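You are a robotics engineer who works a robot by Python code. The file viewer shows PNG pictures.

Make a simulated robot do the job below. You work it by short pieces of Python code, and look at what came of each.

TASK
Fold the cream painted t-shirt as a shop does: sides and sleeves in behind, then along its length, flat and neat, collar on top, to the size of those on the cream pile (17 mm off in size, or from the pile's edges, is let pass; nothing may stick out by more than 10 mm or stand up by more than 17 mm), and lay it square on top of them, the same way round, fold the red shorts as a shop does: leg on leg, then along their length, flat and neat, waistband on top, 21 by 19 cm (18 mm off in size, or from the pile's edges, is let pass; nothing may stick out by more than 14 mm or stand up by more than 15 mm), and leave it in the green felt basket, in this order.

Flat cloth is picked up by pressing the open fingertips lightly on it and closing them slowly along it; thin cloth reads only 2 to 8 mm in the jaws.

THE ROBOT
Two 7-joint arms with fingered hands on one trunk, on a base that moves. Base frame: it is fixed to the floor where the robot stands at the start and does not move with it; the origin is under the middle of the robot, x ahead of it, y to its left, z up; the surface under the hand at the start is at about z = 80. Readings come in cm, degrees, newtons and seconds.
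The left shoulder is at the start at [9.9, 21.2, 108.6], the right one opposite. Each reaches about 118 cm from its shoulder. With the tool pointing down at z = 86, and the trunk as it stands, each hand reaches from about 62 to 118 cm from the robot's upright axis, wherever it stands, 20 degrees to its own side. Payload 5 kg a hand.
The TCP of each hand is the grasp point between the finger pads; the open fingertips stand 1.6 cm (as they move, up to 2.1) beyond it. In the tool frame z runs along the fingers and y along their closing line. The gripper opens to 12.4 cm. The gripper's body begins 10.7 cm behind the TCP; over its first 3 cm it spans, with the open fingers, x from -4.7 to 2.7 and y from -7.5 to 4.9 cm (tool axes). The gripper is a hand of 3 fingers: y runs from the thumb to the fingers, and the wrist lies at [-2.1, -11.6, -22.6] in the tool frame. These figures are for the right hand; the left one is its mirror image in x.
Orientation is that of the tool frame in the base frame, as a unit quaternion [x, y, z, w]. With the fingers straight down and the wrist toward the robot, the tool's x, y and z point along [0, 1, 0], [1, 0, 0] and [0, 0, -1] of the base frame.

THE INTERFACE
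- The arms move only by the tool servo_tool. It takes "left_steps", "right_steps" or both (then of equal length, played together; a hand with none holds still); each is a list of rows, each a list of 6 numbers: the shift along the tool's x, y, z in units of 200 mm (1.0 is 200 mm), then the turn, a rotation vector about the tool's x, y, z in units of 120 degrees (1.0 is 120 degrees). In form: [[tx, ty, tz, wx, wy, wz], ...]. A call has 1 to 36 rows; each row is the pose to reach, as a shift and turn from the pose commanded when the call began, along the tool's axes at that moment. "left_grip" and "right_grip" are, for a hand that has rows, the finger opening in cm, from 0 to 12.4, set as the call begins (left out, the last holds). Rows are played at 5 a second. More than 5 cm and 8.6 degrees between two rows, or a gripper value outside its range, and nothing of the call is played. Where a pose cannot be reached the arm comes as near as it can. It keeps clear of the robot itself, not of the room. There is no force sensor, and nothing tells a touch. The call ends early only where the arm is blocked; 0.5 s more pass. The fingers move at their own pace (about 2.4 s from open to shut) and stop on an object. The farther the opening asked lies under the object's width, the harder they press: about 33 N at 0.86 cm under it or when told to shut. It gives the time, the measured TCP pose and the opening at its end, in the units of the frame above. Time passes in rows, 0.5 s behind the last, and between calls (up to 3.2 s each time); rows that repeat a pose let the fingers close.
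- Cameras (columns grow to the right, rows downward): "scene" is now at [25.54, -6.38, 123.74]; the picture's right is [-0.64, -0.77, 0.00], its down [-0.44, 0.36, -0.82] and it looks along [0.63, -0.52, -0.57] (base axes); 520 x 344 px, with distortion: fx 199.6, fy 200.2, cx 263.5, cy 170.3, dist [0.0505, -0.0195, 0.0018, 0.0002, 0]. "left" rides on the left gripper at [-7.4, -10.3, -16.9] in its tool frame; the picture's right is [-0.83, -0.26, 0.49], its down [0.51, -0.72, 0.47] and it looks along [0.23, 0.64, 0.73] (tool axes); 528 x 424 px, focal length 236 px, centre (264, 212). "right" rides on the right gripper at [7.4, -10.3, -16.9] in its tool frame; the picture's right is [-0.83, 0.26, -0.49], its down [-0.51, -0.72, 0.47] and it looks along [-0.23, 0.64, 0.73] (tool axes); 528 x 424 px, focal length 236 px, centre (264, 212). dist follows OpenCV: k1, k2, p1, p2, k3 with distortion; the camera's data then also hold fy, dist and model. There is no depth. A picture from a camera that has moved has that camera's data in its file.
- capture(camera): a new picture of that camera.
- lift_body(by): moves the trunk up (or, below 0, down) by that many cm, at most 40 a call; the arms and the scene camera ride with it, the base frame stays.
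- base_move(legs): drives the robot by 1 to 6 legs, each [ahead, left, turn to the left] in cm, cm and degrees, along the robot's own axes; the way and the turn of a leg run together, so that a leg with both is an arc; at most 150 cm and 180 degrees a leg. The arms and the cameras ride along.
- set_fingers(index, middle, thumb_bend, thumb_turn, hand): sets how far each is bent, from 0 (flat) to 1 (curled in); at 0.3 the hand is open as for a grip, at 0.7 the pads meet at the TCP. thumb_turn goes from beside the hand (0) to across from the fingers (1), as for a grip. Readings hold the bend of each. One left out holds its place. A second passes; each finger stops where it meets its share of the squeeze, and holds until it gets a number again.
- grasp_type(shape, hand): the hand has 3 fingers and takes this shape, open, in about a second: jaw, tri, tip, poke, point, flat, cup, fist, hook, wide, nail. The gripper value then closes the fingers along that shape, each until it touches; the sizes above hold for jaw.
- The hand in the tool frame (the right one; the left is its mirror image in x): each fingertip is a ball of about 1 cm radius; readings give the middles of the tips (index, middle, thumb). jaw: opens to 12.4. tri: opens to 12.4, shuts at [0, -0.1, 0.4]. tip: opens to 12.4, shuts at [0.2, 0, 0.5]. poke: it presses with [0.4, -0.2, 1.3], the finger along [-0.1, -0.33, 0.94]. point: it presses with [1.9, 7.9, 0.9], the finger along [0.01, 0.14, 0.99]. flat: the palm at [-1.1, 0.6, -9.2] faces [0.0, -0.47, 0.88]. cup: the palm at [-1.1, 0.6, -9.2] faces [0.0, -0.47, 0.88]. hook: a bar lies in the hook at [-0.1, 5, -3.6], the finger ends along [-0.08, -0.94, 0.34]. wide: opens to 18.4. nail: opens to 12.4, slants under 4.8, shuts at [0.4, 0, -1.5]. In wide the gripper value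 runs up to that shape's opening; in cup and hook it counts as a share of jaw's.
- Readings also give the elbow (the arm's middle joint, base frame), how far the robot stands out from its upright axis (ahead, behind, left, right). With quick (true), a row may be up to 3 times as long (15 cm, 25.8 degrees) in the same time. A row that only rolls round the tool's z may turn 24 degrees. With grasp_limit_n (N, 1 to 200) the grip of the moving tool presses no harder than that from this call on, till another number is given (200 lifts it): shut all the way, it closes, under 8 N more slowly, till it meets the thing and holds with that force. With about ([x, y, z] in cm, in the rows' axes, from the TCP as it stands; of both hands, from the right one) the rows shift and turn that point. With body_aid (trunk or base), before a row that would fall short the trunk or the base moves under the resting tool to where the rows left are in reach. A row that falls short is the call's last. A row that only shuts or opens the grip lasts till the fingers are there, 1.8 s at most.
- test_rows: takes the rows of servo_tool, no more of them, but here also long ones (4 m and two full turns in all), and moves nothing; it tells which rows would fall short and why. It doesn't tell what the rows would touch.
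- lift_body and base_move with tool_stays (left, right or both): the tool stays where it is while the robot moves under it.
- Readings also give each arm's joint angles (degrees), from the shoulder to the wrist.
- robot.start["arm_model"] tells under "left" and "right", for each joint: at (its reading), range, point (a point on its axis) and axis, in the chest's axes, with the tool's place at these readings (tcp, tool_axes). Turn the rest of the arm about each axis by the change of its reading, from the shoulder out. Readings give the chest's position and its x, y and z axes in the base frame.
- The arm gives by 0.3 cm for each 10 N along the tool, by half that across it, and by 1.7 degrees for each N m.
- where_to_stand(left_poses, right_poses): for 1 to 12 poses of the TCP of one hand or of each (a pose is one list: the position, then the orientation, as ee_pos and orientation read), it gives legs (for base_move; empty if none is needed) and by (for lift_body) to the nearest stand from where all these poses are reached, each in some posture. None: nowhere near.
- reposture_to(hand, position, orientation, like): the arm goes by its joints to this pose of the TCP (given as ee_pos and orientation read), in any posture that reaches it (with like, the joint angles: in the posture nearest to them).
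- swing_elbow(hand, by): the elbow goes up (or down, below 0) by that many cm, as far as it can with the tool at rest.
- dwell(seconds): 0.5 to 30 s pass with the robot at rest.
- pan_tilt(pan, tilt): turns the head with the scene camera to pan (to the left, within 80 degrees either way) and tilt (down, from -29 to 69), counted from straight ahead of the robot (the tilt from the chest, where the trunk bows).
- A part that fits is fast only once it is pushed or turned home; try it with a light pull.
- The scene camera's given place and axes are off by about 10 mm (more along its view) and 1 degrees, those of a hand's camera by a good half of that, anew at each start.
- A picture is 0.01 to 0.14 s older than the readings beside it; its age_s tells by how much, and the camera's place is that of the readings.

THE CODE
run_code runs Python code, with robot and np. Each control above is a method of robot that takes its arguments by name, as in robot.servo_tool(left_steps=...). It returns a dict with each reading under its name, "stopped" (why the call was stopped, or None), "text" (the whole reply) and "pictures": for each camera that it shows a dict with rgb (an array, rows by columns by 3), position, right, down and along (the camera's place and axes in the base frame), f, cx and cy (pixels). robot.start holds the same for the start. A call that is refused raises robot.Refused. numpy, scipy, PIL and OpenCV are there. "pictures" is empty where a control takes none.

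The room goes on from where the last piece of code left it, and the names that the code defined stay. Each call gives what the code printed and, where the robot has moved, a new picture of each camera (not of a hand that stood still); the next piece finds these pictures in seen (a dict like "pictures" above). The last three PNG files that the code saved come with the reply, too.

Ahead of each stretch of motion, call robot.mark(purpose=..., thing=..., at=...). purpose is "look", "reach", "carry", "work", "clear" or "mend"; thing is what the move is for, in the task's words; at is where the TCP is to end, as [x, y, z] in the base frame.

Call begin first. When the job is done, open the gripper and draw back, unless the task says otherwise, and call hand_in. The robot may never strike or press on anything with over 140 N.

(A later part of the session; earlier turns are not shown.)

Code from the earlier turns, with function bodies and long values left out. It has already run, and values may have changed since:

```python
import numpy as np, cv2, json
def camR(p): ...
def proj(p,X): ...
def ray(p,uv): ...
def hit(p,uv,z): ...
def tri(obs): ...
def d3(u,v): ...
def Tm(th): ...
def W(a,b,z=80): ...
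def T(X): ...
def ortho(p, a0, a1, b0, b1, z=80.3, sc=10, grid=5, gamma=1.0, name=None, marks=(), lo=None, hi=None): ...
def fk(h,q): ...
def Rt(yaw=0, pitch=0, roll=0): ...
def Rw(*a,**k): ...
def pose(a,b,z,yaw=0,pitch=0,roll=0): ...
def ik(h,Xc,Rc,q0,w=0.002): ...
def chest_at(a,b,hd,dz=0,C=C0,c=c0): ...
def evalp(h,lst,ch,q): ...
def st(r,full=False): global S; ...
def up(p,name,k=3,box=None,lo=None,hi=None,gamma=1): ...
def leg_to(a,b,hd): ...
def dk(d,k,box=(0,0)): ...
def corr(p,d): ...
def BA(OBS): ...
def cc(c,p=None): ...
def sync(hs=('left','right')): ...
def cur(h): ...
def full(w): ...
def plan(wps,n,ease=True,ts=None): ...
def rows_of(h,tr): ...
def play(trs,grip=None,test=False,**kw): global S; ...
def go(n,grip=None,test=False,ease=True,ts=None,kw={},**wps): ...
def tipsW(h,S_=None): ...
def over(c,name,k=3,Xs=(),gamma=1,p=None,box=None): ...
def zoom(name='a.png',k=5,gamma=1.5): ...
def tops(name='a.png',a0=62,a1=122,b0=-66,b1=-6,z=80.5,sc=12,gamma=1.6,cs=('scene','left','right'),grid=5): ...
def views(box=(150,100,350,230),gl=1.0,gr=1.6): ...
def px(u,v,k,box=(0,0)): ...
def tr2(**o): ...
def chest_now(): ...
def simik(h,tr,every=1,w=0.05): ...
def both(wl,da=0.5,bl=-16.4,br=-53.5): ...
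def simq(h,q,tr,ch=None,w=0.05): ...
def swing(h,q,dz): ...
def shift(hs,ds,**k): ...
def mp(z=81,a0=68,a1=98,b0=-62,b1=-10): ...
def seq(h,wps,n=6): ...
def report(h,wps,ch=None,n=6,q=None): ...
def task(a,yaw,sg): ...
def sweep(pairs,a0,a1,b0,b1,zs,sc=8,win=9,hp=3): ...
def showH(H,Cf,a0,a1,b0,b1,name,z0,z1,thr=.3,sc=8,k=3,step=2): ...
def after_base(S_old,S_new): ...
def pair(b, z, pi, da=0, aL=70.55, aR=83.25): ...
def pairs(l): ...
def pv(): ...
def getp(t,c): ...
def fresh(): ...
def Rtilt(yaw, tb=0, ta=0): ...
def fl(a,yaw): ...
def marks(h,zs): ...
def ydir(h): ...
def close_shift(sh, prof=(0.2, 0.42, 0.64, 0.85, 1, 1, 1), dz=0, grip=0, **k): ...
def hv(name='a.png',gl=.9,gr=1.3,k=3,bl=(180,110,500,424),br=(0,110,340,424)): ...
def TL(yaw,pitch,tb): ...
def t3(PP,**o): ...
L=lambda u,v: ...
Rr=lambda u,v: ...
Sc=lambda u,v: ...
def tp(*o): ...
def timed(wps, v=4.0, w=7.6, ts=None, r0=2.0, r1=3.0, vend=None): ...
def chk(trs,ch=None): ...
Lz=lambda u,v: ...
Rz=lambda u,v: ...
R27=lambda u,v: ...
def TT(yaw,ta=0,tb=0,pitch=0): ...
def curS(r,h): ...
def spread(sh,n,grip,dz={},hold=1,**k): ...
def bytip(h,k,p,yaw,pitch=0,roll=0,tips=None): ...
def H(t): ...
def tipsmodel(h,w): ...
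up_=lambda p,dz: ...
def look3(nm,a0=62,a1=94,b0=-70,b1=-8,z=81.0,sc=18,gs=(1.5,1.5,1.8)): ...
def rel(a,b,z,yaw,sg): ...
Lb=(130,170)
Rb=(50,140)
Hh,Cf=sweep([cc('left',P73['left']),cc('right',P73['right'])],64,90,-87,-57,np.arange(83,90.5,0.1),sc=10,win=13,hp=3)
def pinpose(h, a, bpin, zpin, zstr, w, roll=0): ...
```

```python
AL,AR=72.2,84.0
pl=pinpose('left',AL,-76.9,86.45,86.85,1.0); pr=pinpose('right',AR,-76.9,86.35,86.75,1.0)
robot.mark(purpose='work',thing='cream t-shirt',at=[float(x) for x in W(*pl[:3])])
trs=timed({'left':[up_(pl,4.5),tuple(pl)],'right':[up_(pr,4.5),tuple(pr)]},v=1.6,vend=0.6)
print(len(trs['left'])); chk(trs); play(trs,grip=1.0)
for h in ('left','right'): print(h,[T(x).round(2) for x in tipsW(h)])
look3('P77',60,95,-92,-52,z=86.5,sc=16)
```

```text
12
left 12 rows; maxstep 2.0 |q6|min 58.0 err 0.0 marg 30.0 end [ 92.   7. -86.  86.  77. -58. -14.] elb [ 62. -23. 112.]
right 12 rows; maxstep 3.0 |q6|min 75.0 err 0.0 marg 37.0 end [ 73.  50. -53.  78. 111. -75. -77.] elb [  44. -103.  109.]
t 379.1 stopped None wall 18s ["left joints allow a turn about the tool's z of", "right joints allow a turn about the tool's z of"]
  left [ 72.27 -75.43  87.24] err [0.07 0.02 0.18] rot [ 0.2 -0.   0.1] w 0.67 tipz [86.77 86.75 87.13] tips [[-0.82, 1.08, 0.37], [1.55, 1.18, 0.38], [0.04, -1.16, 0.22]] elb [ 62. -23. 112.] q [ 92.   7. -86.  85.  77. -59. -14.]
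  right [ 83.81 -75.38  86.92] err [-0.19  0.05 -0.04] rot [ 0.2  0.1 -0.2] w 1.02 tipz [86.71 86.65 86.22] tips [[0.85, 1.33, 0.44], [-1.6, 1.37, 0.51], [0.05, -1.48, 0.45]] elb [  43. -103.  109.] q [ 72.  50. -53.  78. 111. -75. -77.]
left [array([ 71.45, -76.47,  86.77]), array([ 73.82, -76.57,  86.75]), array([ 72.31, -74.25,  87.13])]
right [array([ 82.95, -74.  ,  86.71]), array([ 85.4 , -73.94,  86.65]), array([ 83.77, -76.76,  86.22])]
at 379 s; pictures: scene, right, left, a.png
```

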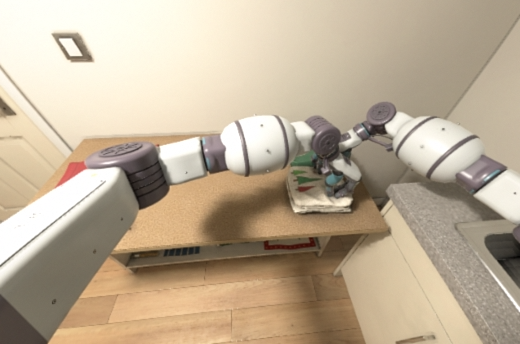

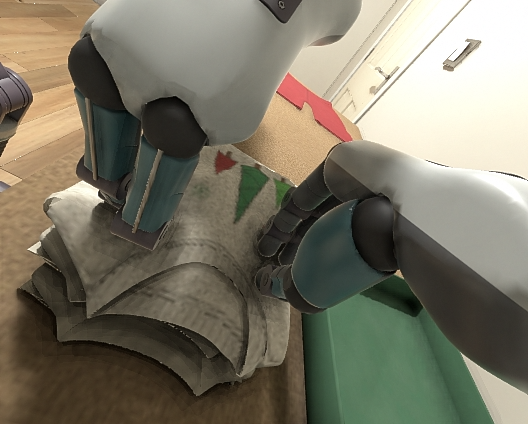

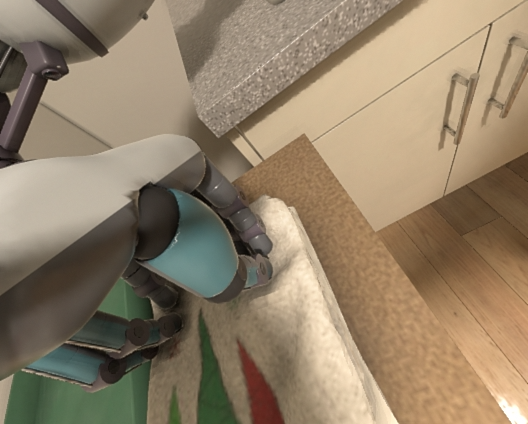

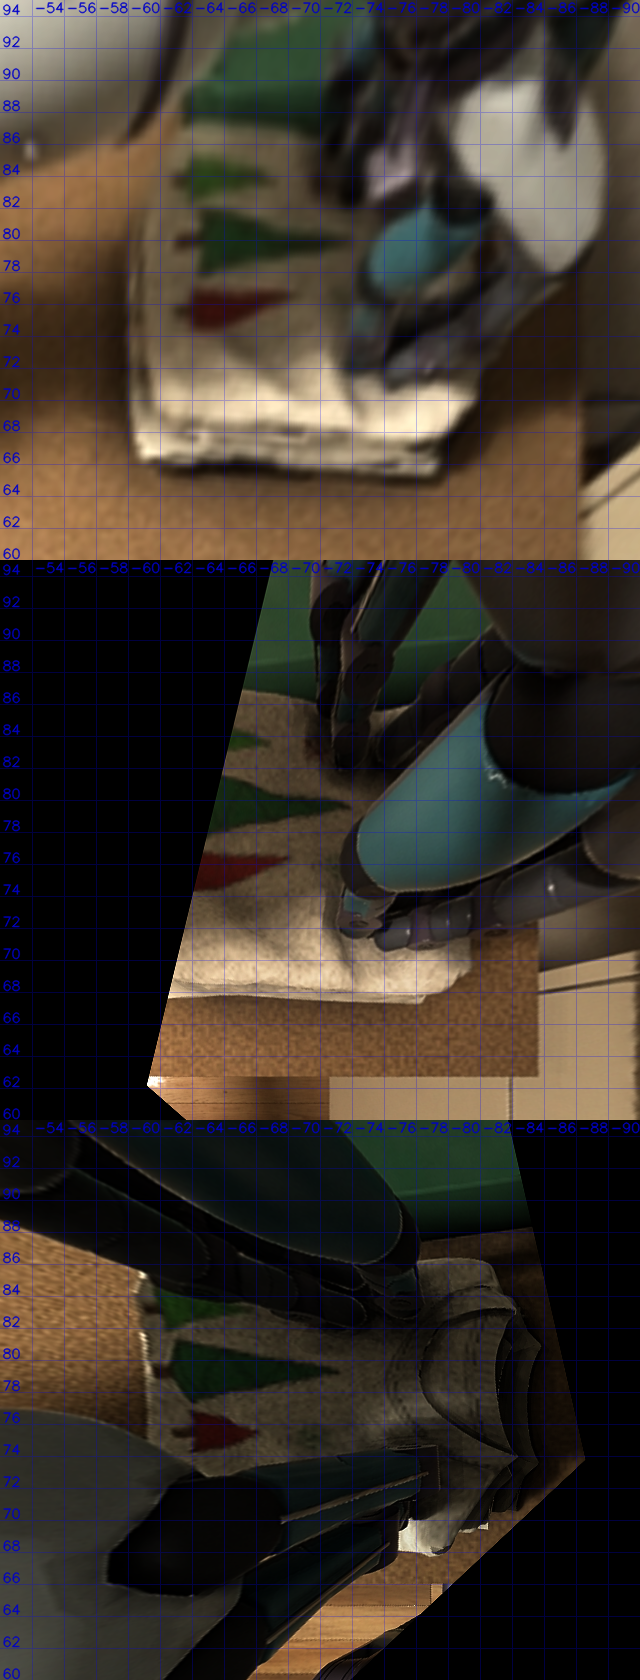

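```python
rows={'left':[],'right':[]}
for i in range(12):
    wl_=min(12.4,0.7+1.05*(i+1)); wr_=min(12.4,1.0+1.05*(i+1)); f=min(1,i/9)
    rows['left'].append(pinpose('left',AL,-76.75,86.3,86.75-0.35*f,wl_))
    rows['right'].append(pinpose('right',AR,-76.85,86.35,86.75-0.3*f,wr_))
trs={h:np.array(v) for h,v in rows.items()}
print(trs['left'].round(2)[[0,1,5,11]],trs['right'].round(2)[[0,1,5,11]]); chk(trs)
play(trs,grip=12.4)
for h in ('left','right'): print(h,[T(x).round(2) for x in tipsW(h)])
look3('P78',60,95,-92,-52,z=86,sc=16)
over('left','b.png',3,gamma=0.9,p=P78['left'],box=(100,100,528,424));
```

```text
[[ 72.2  -74.92  86.94 -90.    -4.8    0.  ]
 [ 72.2  -74.38  86.92 -90.    -3.3    0.  ]
 [ 72.2  -72.26  86.84 -90.    -0.8    0.  ]
 [ 72.2  -69.55  86.77 -90.     0.1    0.  ]] [[ 84.   -74.84  86.96  90.     7.4    0.  ]
 [ 84.   -74.3   86.95  90.     5.5    0.  ]
 [ 84.   -72.17  86.88  90.     2.2    0.  ]
 [ 84.   -69.61  86.81  90.     0.9    0.  ]]
left 12 rows; maxstep 1.0 |q6|min 54.0 err 0.0 marg 30.0 end [ 89.  16. -84.  93.  78. -54. -18.] elb [ 60. -16. 110.]
right 12 rows; maxstep 2.0 |q6|min 73.0 err 0.0 marg 40.0 end [ 77.  47. -58.  84. 100. -73. -65.] elb [  46. -101.  110.]
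t 381.9 stopped None wall 66s ["left joints allow a turn about the tool's z of", "right joints allow a turn about the tool's z of"]
  left [ 72.23 -69.46  86.79] err [0.03 0.09 0.02] rot [0.3 0.2 0.3] w 11.41 tipz [86.28 86.27 86.58] tips [[-0.9, 7.07, 0.49], [1.6, 7.15, 0.51], [-0.04, -7.09, 0.23]] elb [ 60. -16. 110.] q [ 90.  16. -84.  93.  78. -55. -18.]
  right [ 83.81 -69.56  86.82] err [-0.19  0.05  0.01] rot [0.  0.2 0. ] w 11.89 tipz [86.5  86.41 86.53] tips [[0.92, 7.12, 0.43], [-1.63, 7.03, 0.51], [0.01, -7.3, 0.18]] elb [  46. -101.  110.] q [ 77.  47. -58.  84. 100. -73. -65.]
left [array([ 71.29, -76.52,  86.28]), array([ 73.79, -76.62,  86.27]), array([ 72.22, -62.37,  86.58])]
right [array([ 82.89, -62.43,  86.5 ]), array([ 85.44, -62.52,  86.41]), array([ 83.79, -76.86,  86.53])]
at 382 s; pictures: scene, right, left, a.png, b.png
```

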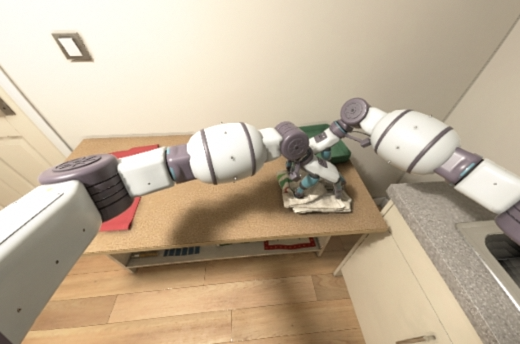

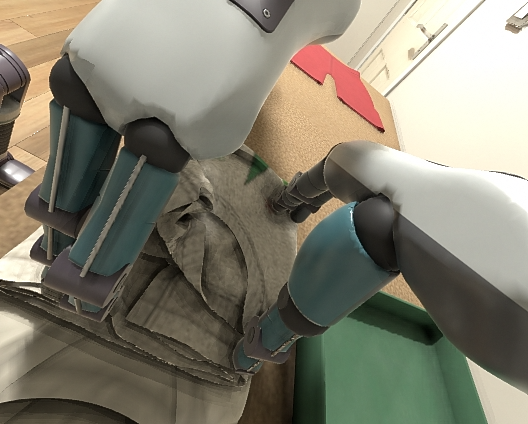

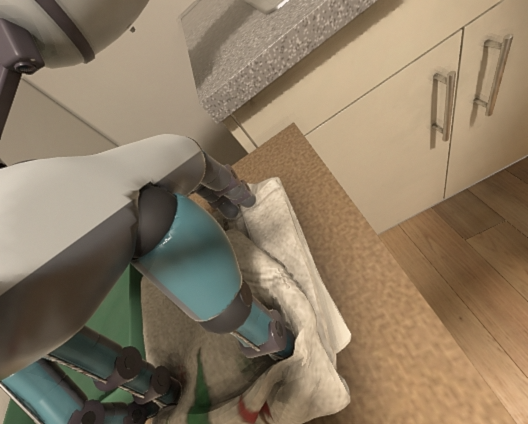

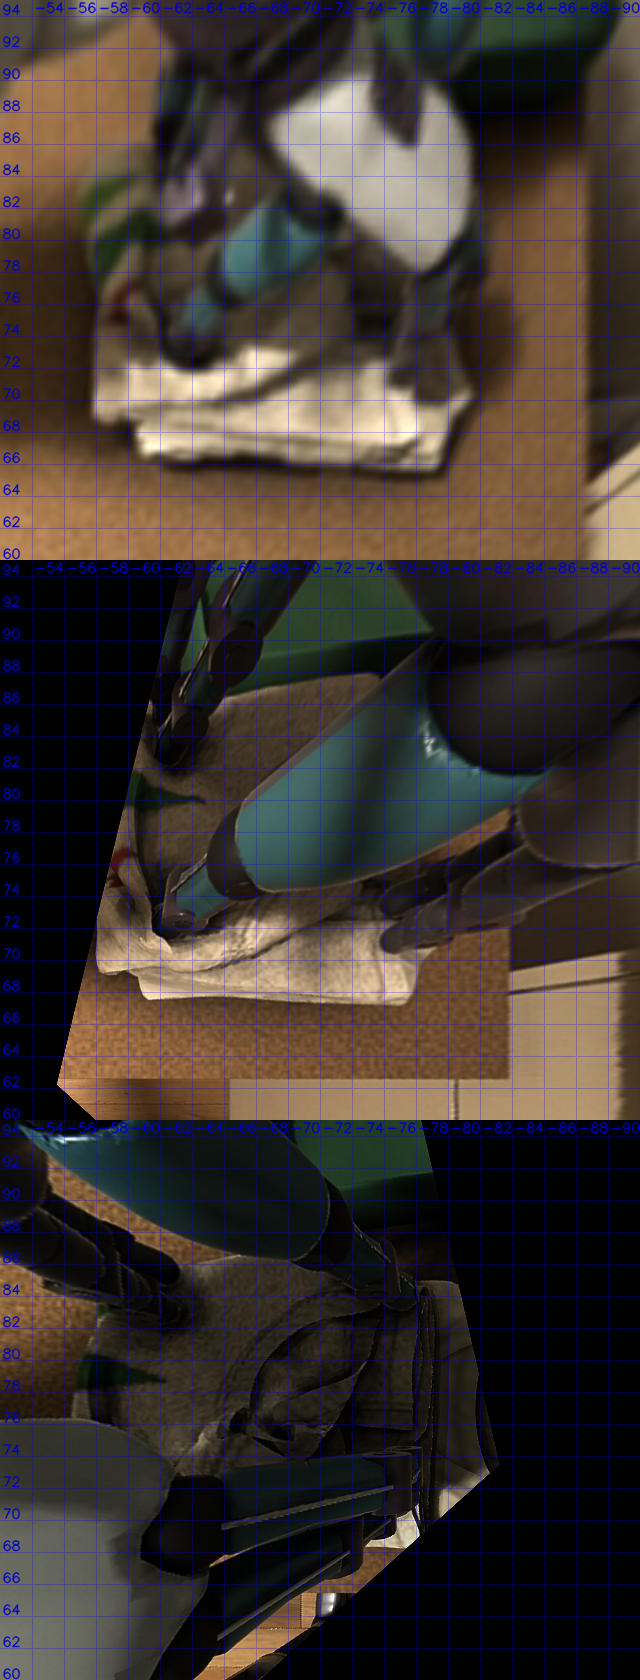

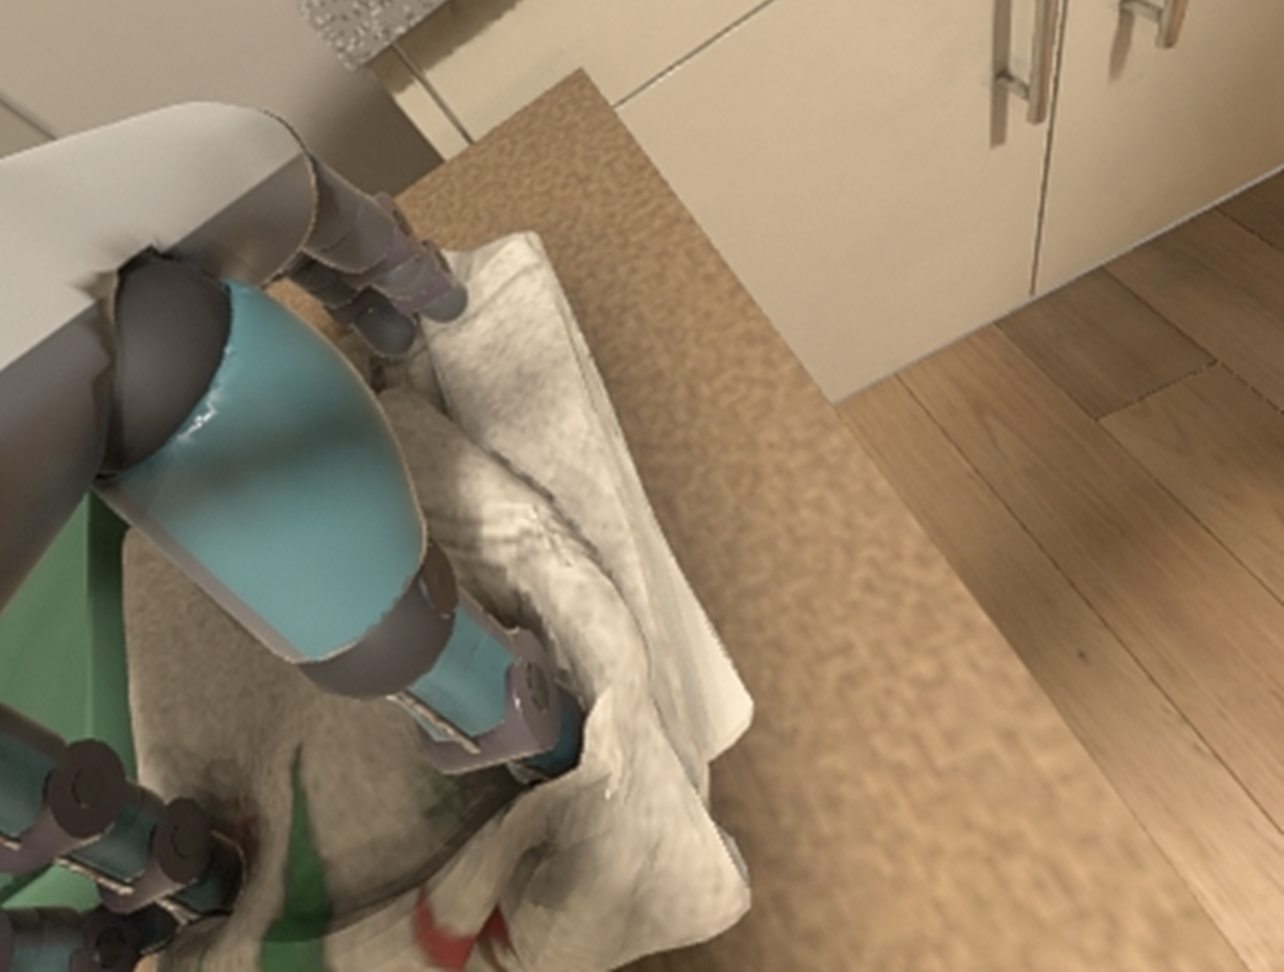

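```python
over('right','c.png',5,gamma=0.6,p=P78['right'],box=(0,120,340,424));over('scene','a.png',12,gamma=0.9,p=P78['scene'],box=(265,145,375,225));over('left','b.png',5,gamma=0.8,p=P78['left'],box=(120,160,400,424));
```

```text
at 382 s; pictures: c.png, a.png, b.png
```

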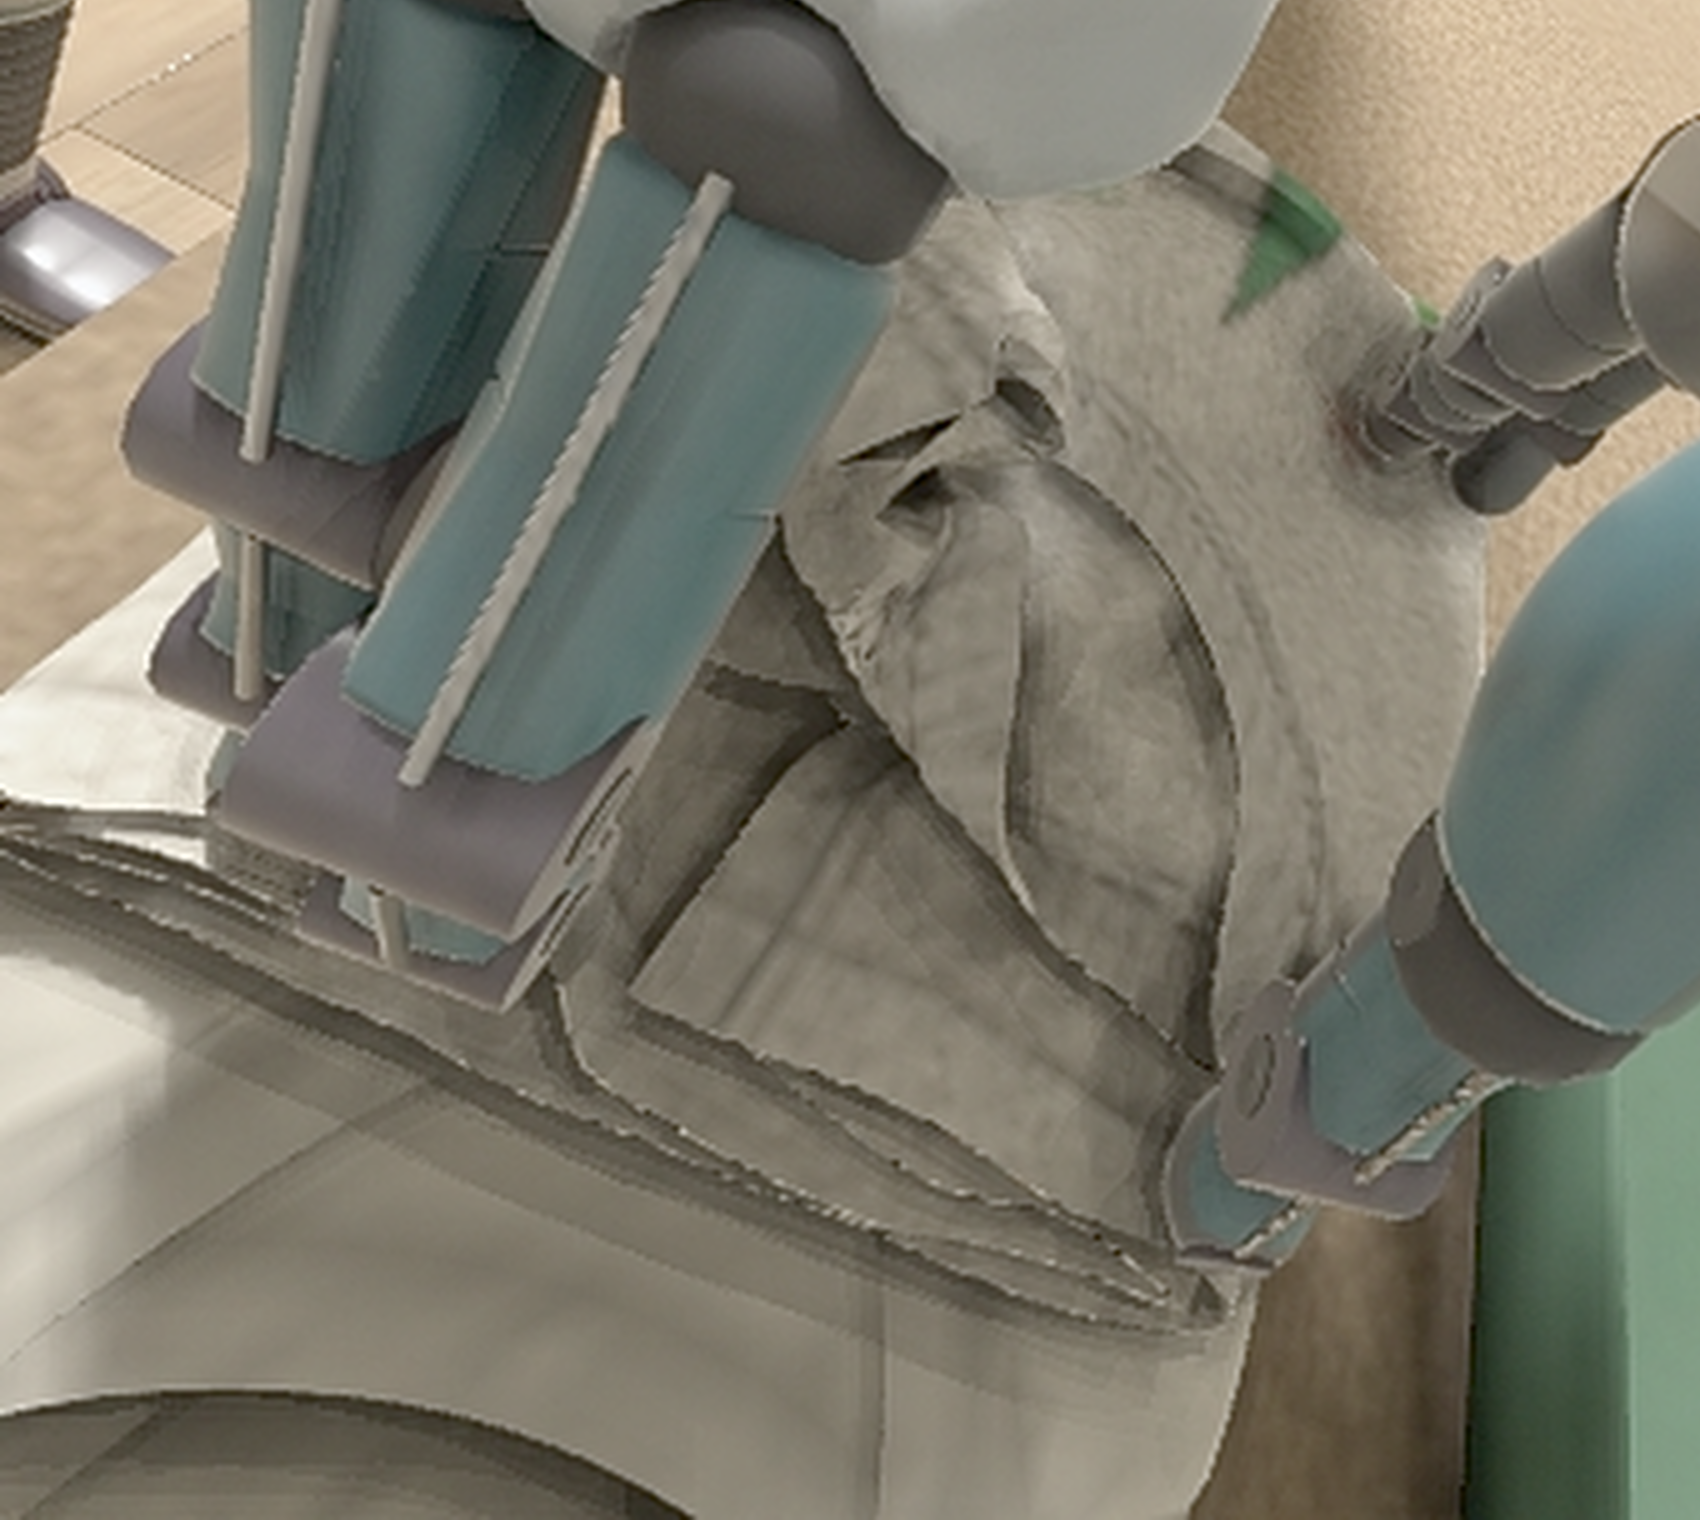

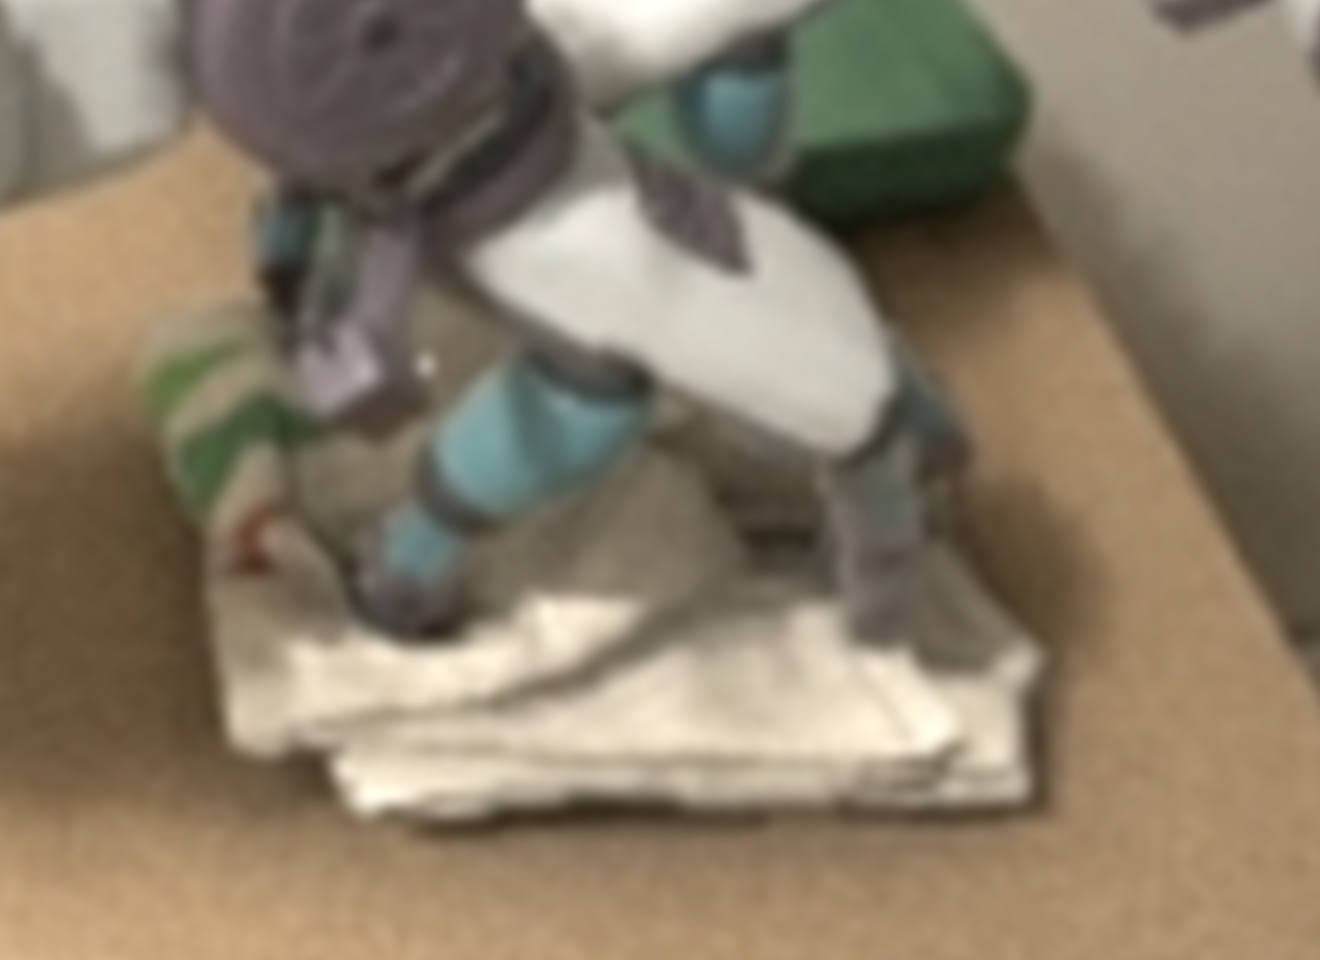

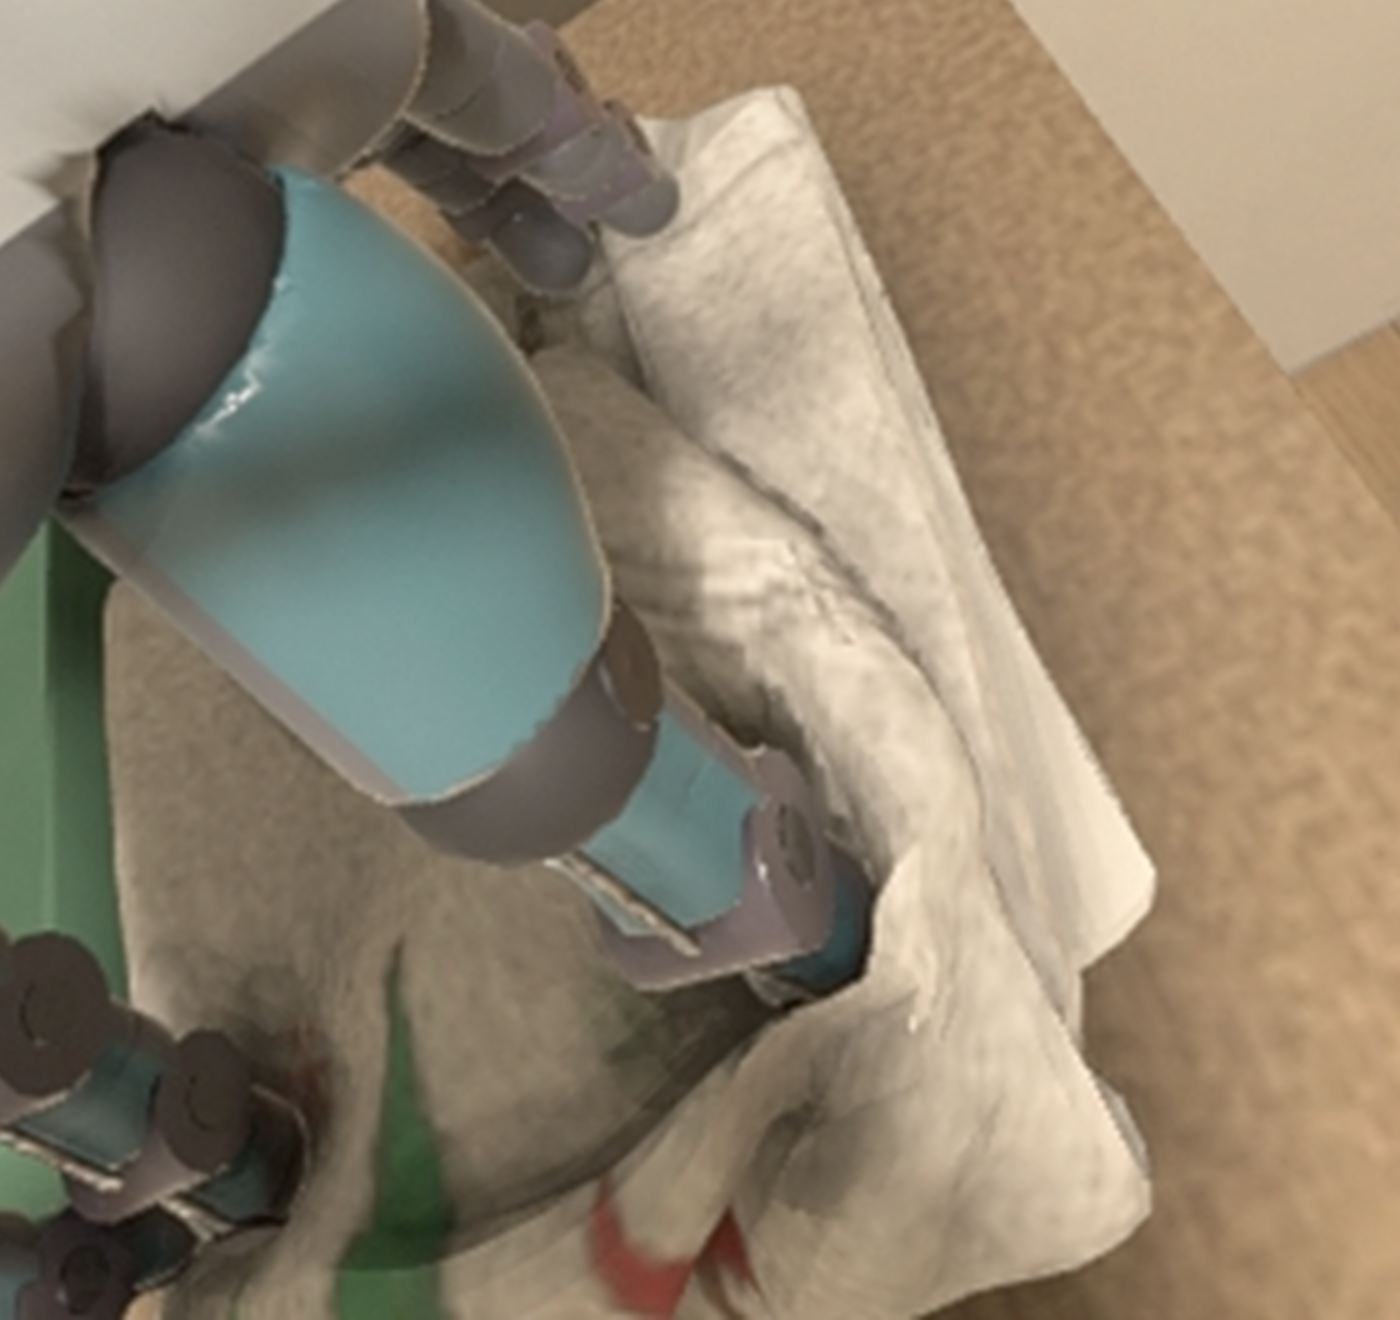

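```python
robot.mark(purpose='mend',thing='cream t-shirt',at=[float(x) for x in W(72.2,-71.2,86.6)])
rows={'left':[],'right':[]}
for db,f in [(0,.6),(0.05,1),(0.4,1),(0.9,1),(1.4,1),(1.65,1)]:
    rows['left'].append(pinpose('left',AL,-76.75-db,86.3-0.5*f,86.4,12.4))
    rows['right'].append(pinpose('right',AR,-76.85-db,86.35-0.7*f,86.45,12.4))
trs={h:np.array(v) for h,v in rows.items()}
play(trs)
for h in ('left','right'): print(h,[T(x).round(2) for x in tipsW(h)])
look3('P79',60,95,-92,-52,z=85.5,sc=16)
over('right','c.png',4,gamma=0.6,p=P79['right'],box=(0,120,340,424));
```

```text
t 384.4 stopped None wall 32s ["left joints allow a turn about the tool's z of", "right joints allow a turn about the tool's z of"]
  left [ 72.31 -71.15  86.54] err [0.11 0.07 0.02] rot [0.  0.3 0.3] w 11.55 tipz [85.81 85.8  86.56] tips [[-0.9, 7.07, 0.49], [1.6, 7.15, 0.51], [0.0, -7.29, 0.23]] elb [ 61. -18. 111.] q [ 90.  13. -85.  90.  77. -56. -17.]
  right [ 83.81 -71.28  86.6 ] err [-0.19  0.    0.13] rot [ 0.1 -0.1 -0.2] w 11.89 tipz [86.62 86.62 85.96] tips [[0.92, 7.12, 0.43], [-1.52, 7.23, 0.44], [0.01, -7.3, 0.18]] elb [  45. -102.  110.] q [ 75.  48. -56.  83. 103. -73. -69.]
left [array([ 71.38, -78.19,  85.81]), array([ 73.87, -78.29,  85.8 ]), array([ 72.34, -63.85,  86.56])]
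right [array([ 82.86, -64.15,  86.62]), array([ 85.3 , -64.04,  86.62]), array([ 83.82, -78.56,  85.96])]
at 385 s; pictures: scene, right, left, a.png, c.png
```

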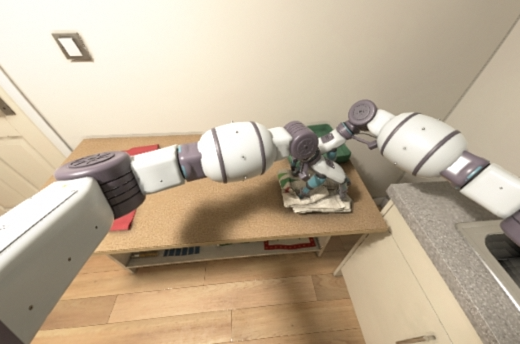

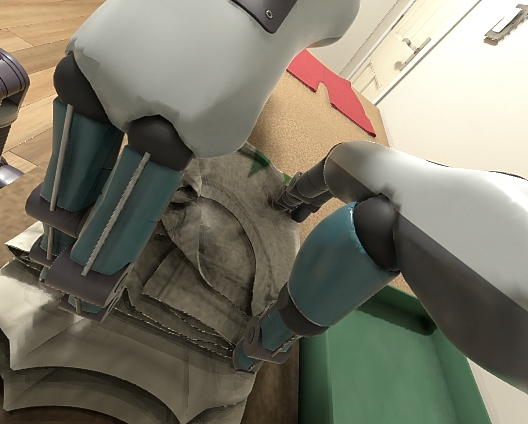

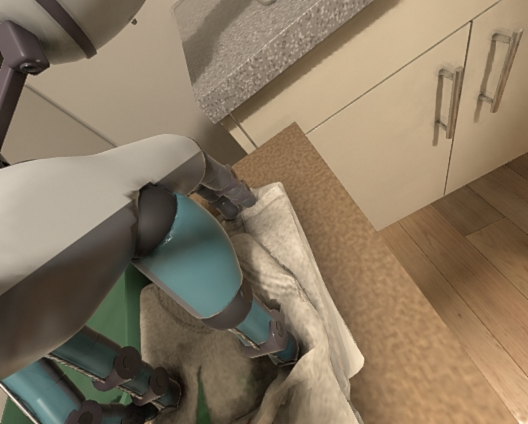

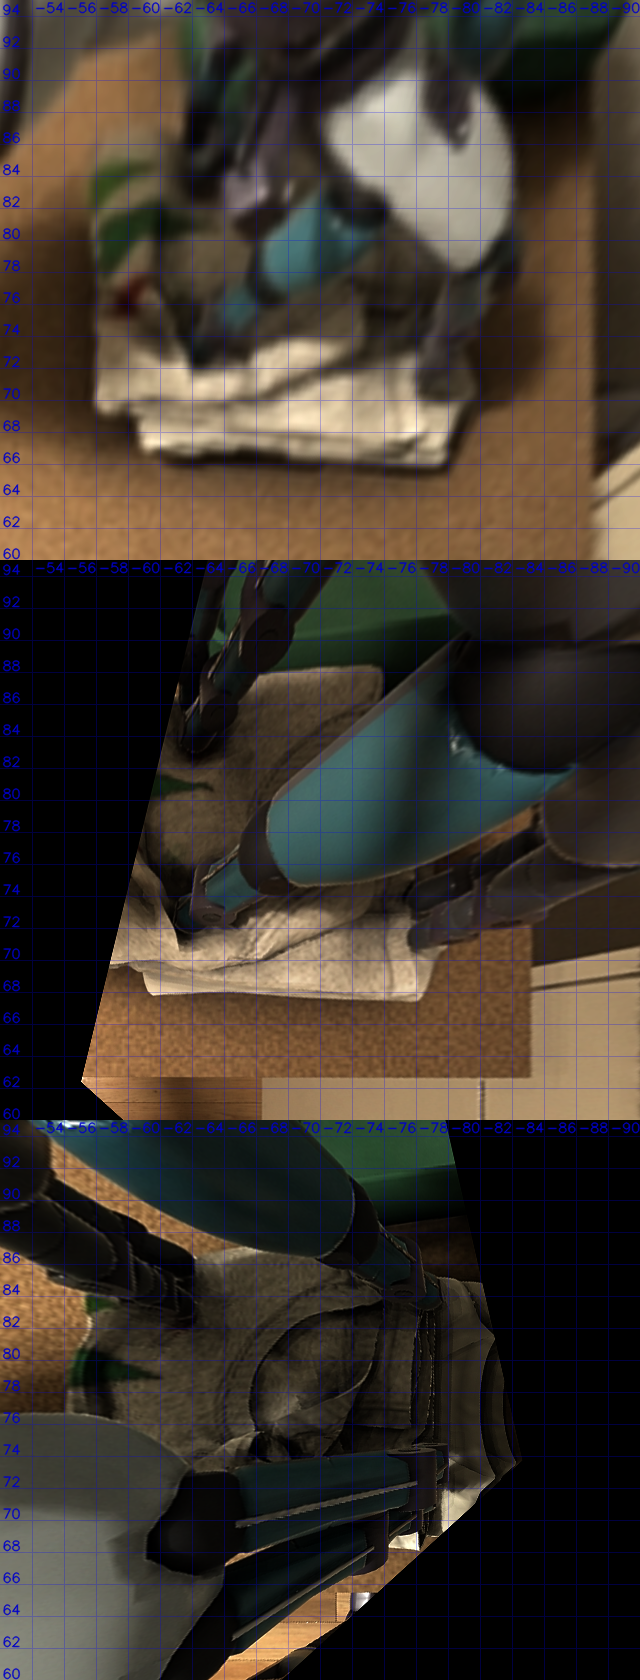

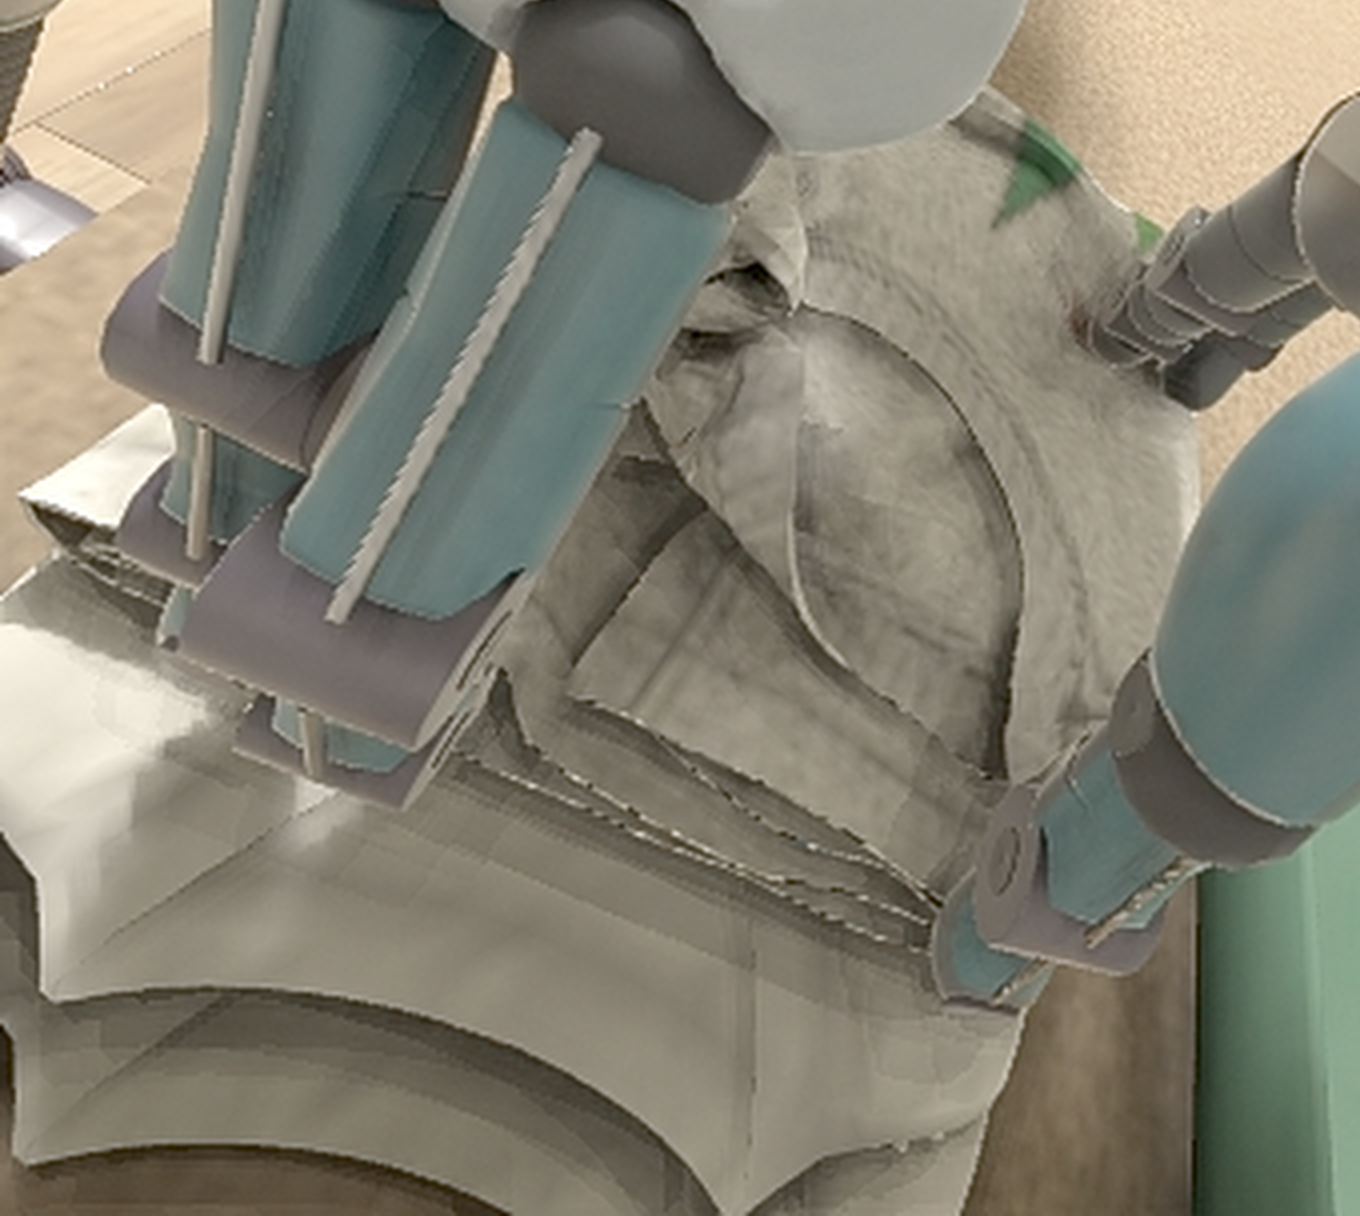

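```python
robot.mark(purpose='mend',thing='cream t-shirt',at=[float(x) for x in W(72.2,-73,97)])
shift(('left','right'),[(0,-0.1,0.4),(0,-0.3,1.1),(0,-0.6,2.2),(0,-1.0,3.8),(0,-1.3,5.8),(0,-1.5,7.8),(0,-1.6,9.3),(0,-1.6,10)])
look3('P80',60,95,-88,-48,z=86.5,sc=16)
over('right','c.png',5,gamma=0.7,p=P80['right'],box=(30,130,330,424));over('left','b.png',5,gamma=0.9,p=P80['left'],box=(140,190,400,424));
```

```text
t 386.8 stopped None wall 23s ["left joints allow a turn about the tool's z of", "right joints allow a turn about the tool's z of"]
  left [ 72.19 -72.59  96.54] err [-0.01  0.23  0.02] rot [-0.1  0.3  0.3] w 11.69 tipz [95.82 95.81 96.6 ] tips [[-0.9, 7.07, 0.49], [1.6, 7.15, 0.51], [0.01, -7.18, 0.17]] elb [ 63. -19. 116.] q [ 97.  12. -82.  93.  82. -61. -12.]
  right [ 83.96 -72.8   96.49] err [-0.04  0.09  0.02] rot [ 0.1 -0.1 -0.2] w 11.89 tipz [96.51 96.51 95.85] tips [[0.92, 7.12, 0.43], [-1.52, 7.23, 0.44], [0.01, -7.3, 0.18]] elb [  46. -103.  113.] q [ 81.  51. -54.  86. 106. -79. -64.]
at 387 s; pictures: scene, right, left, a.png, c.png, b.png
```

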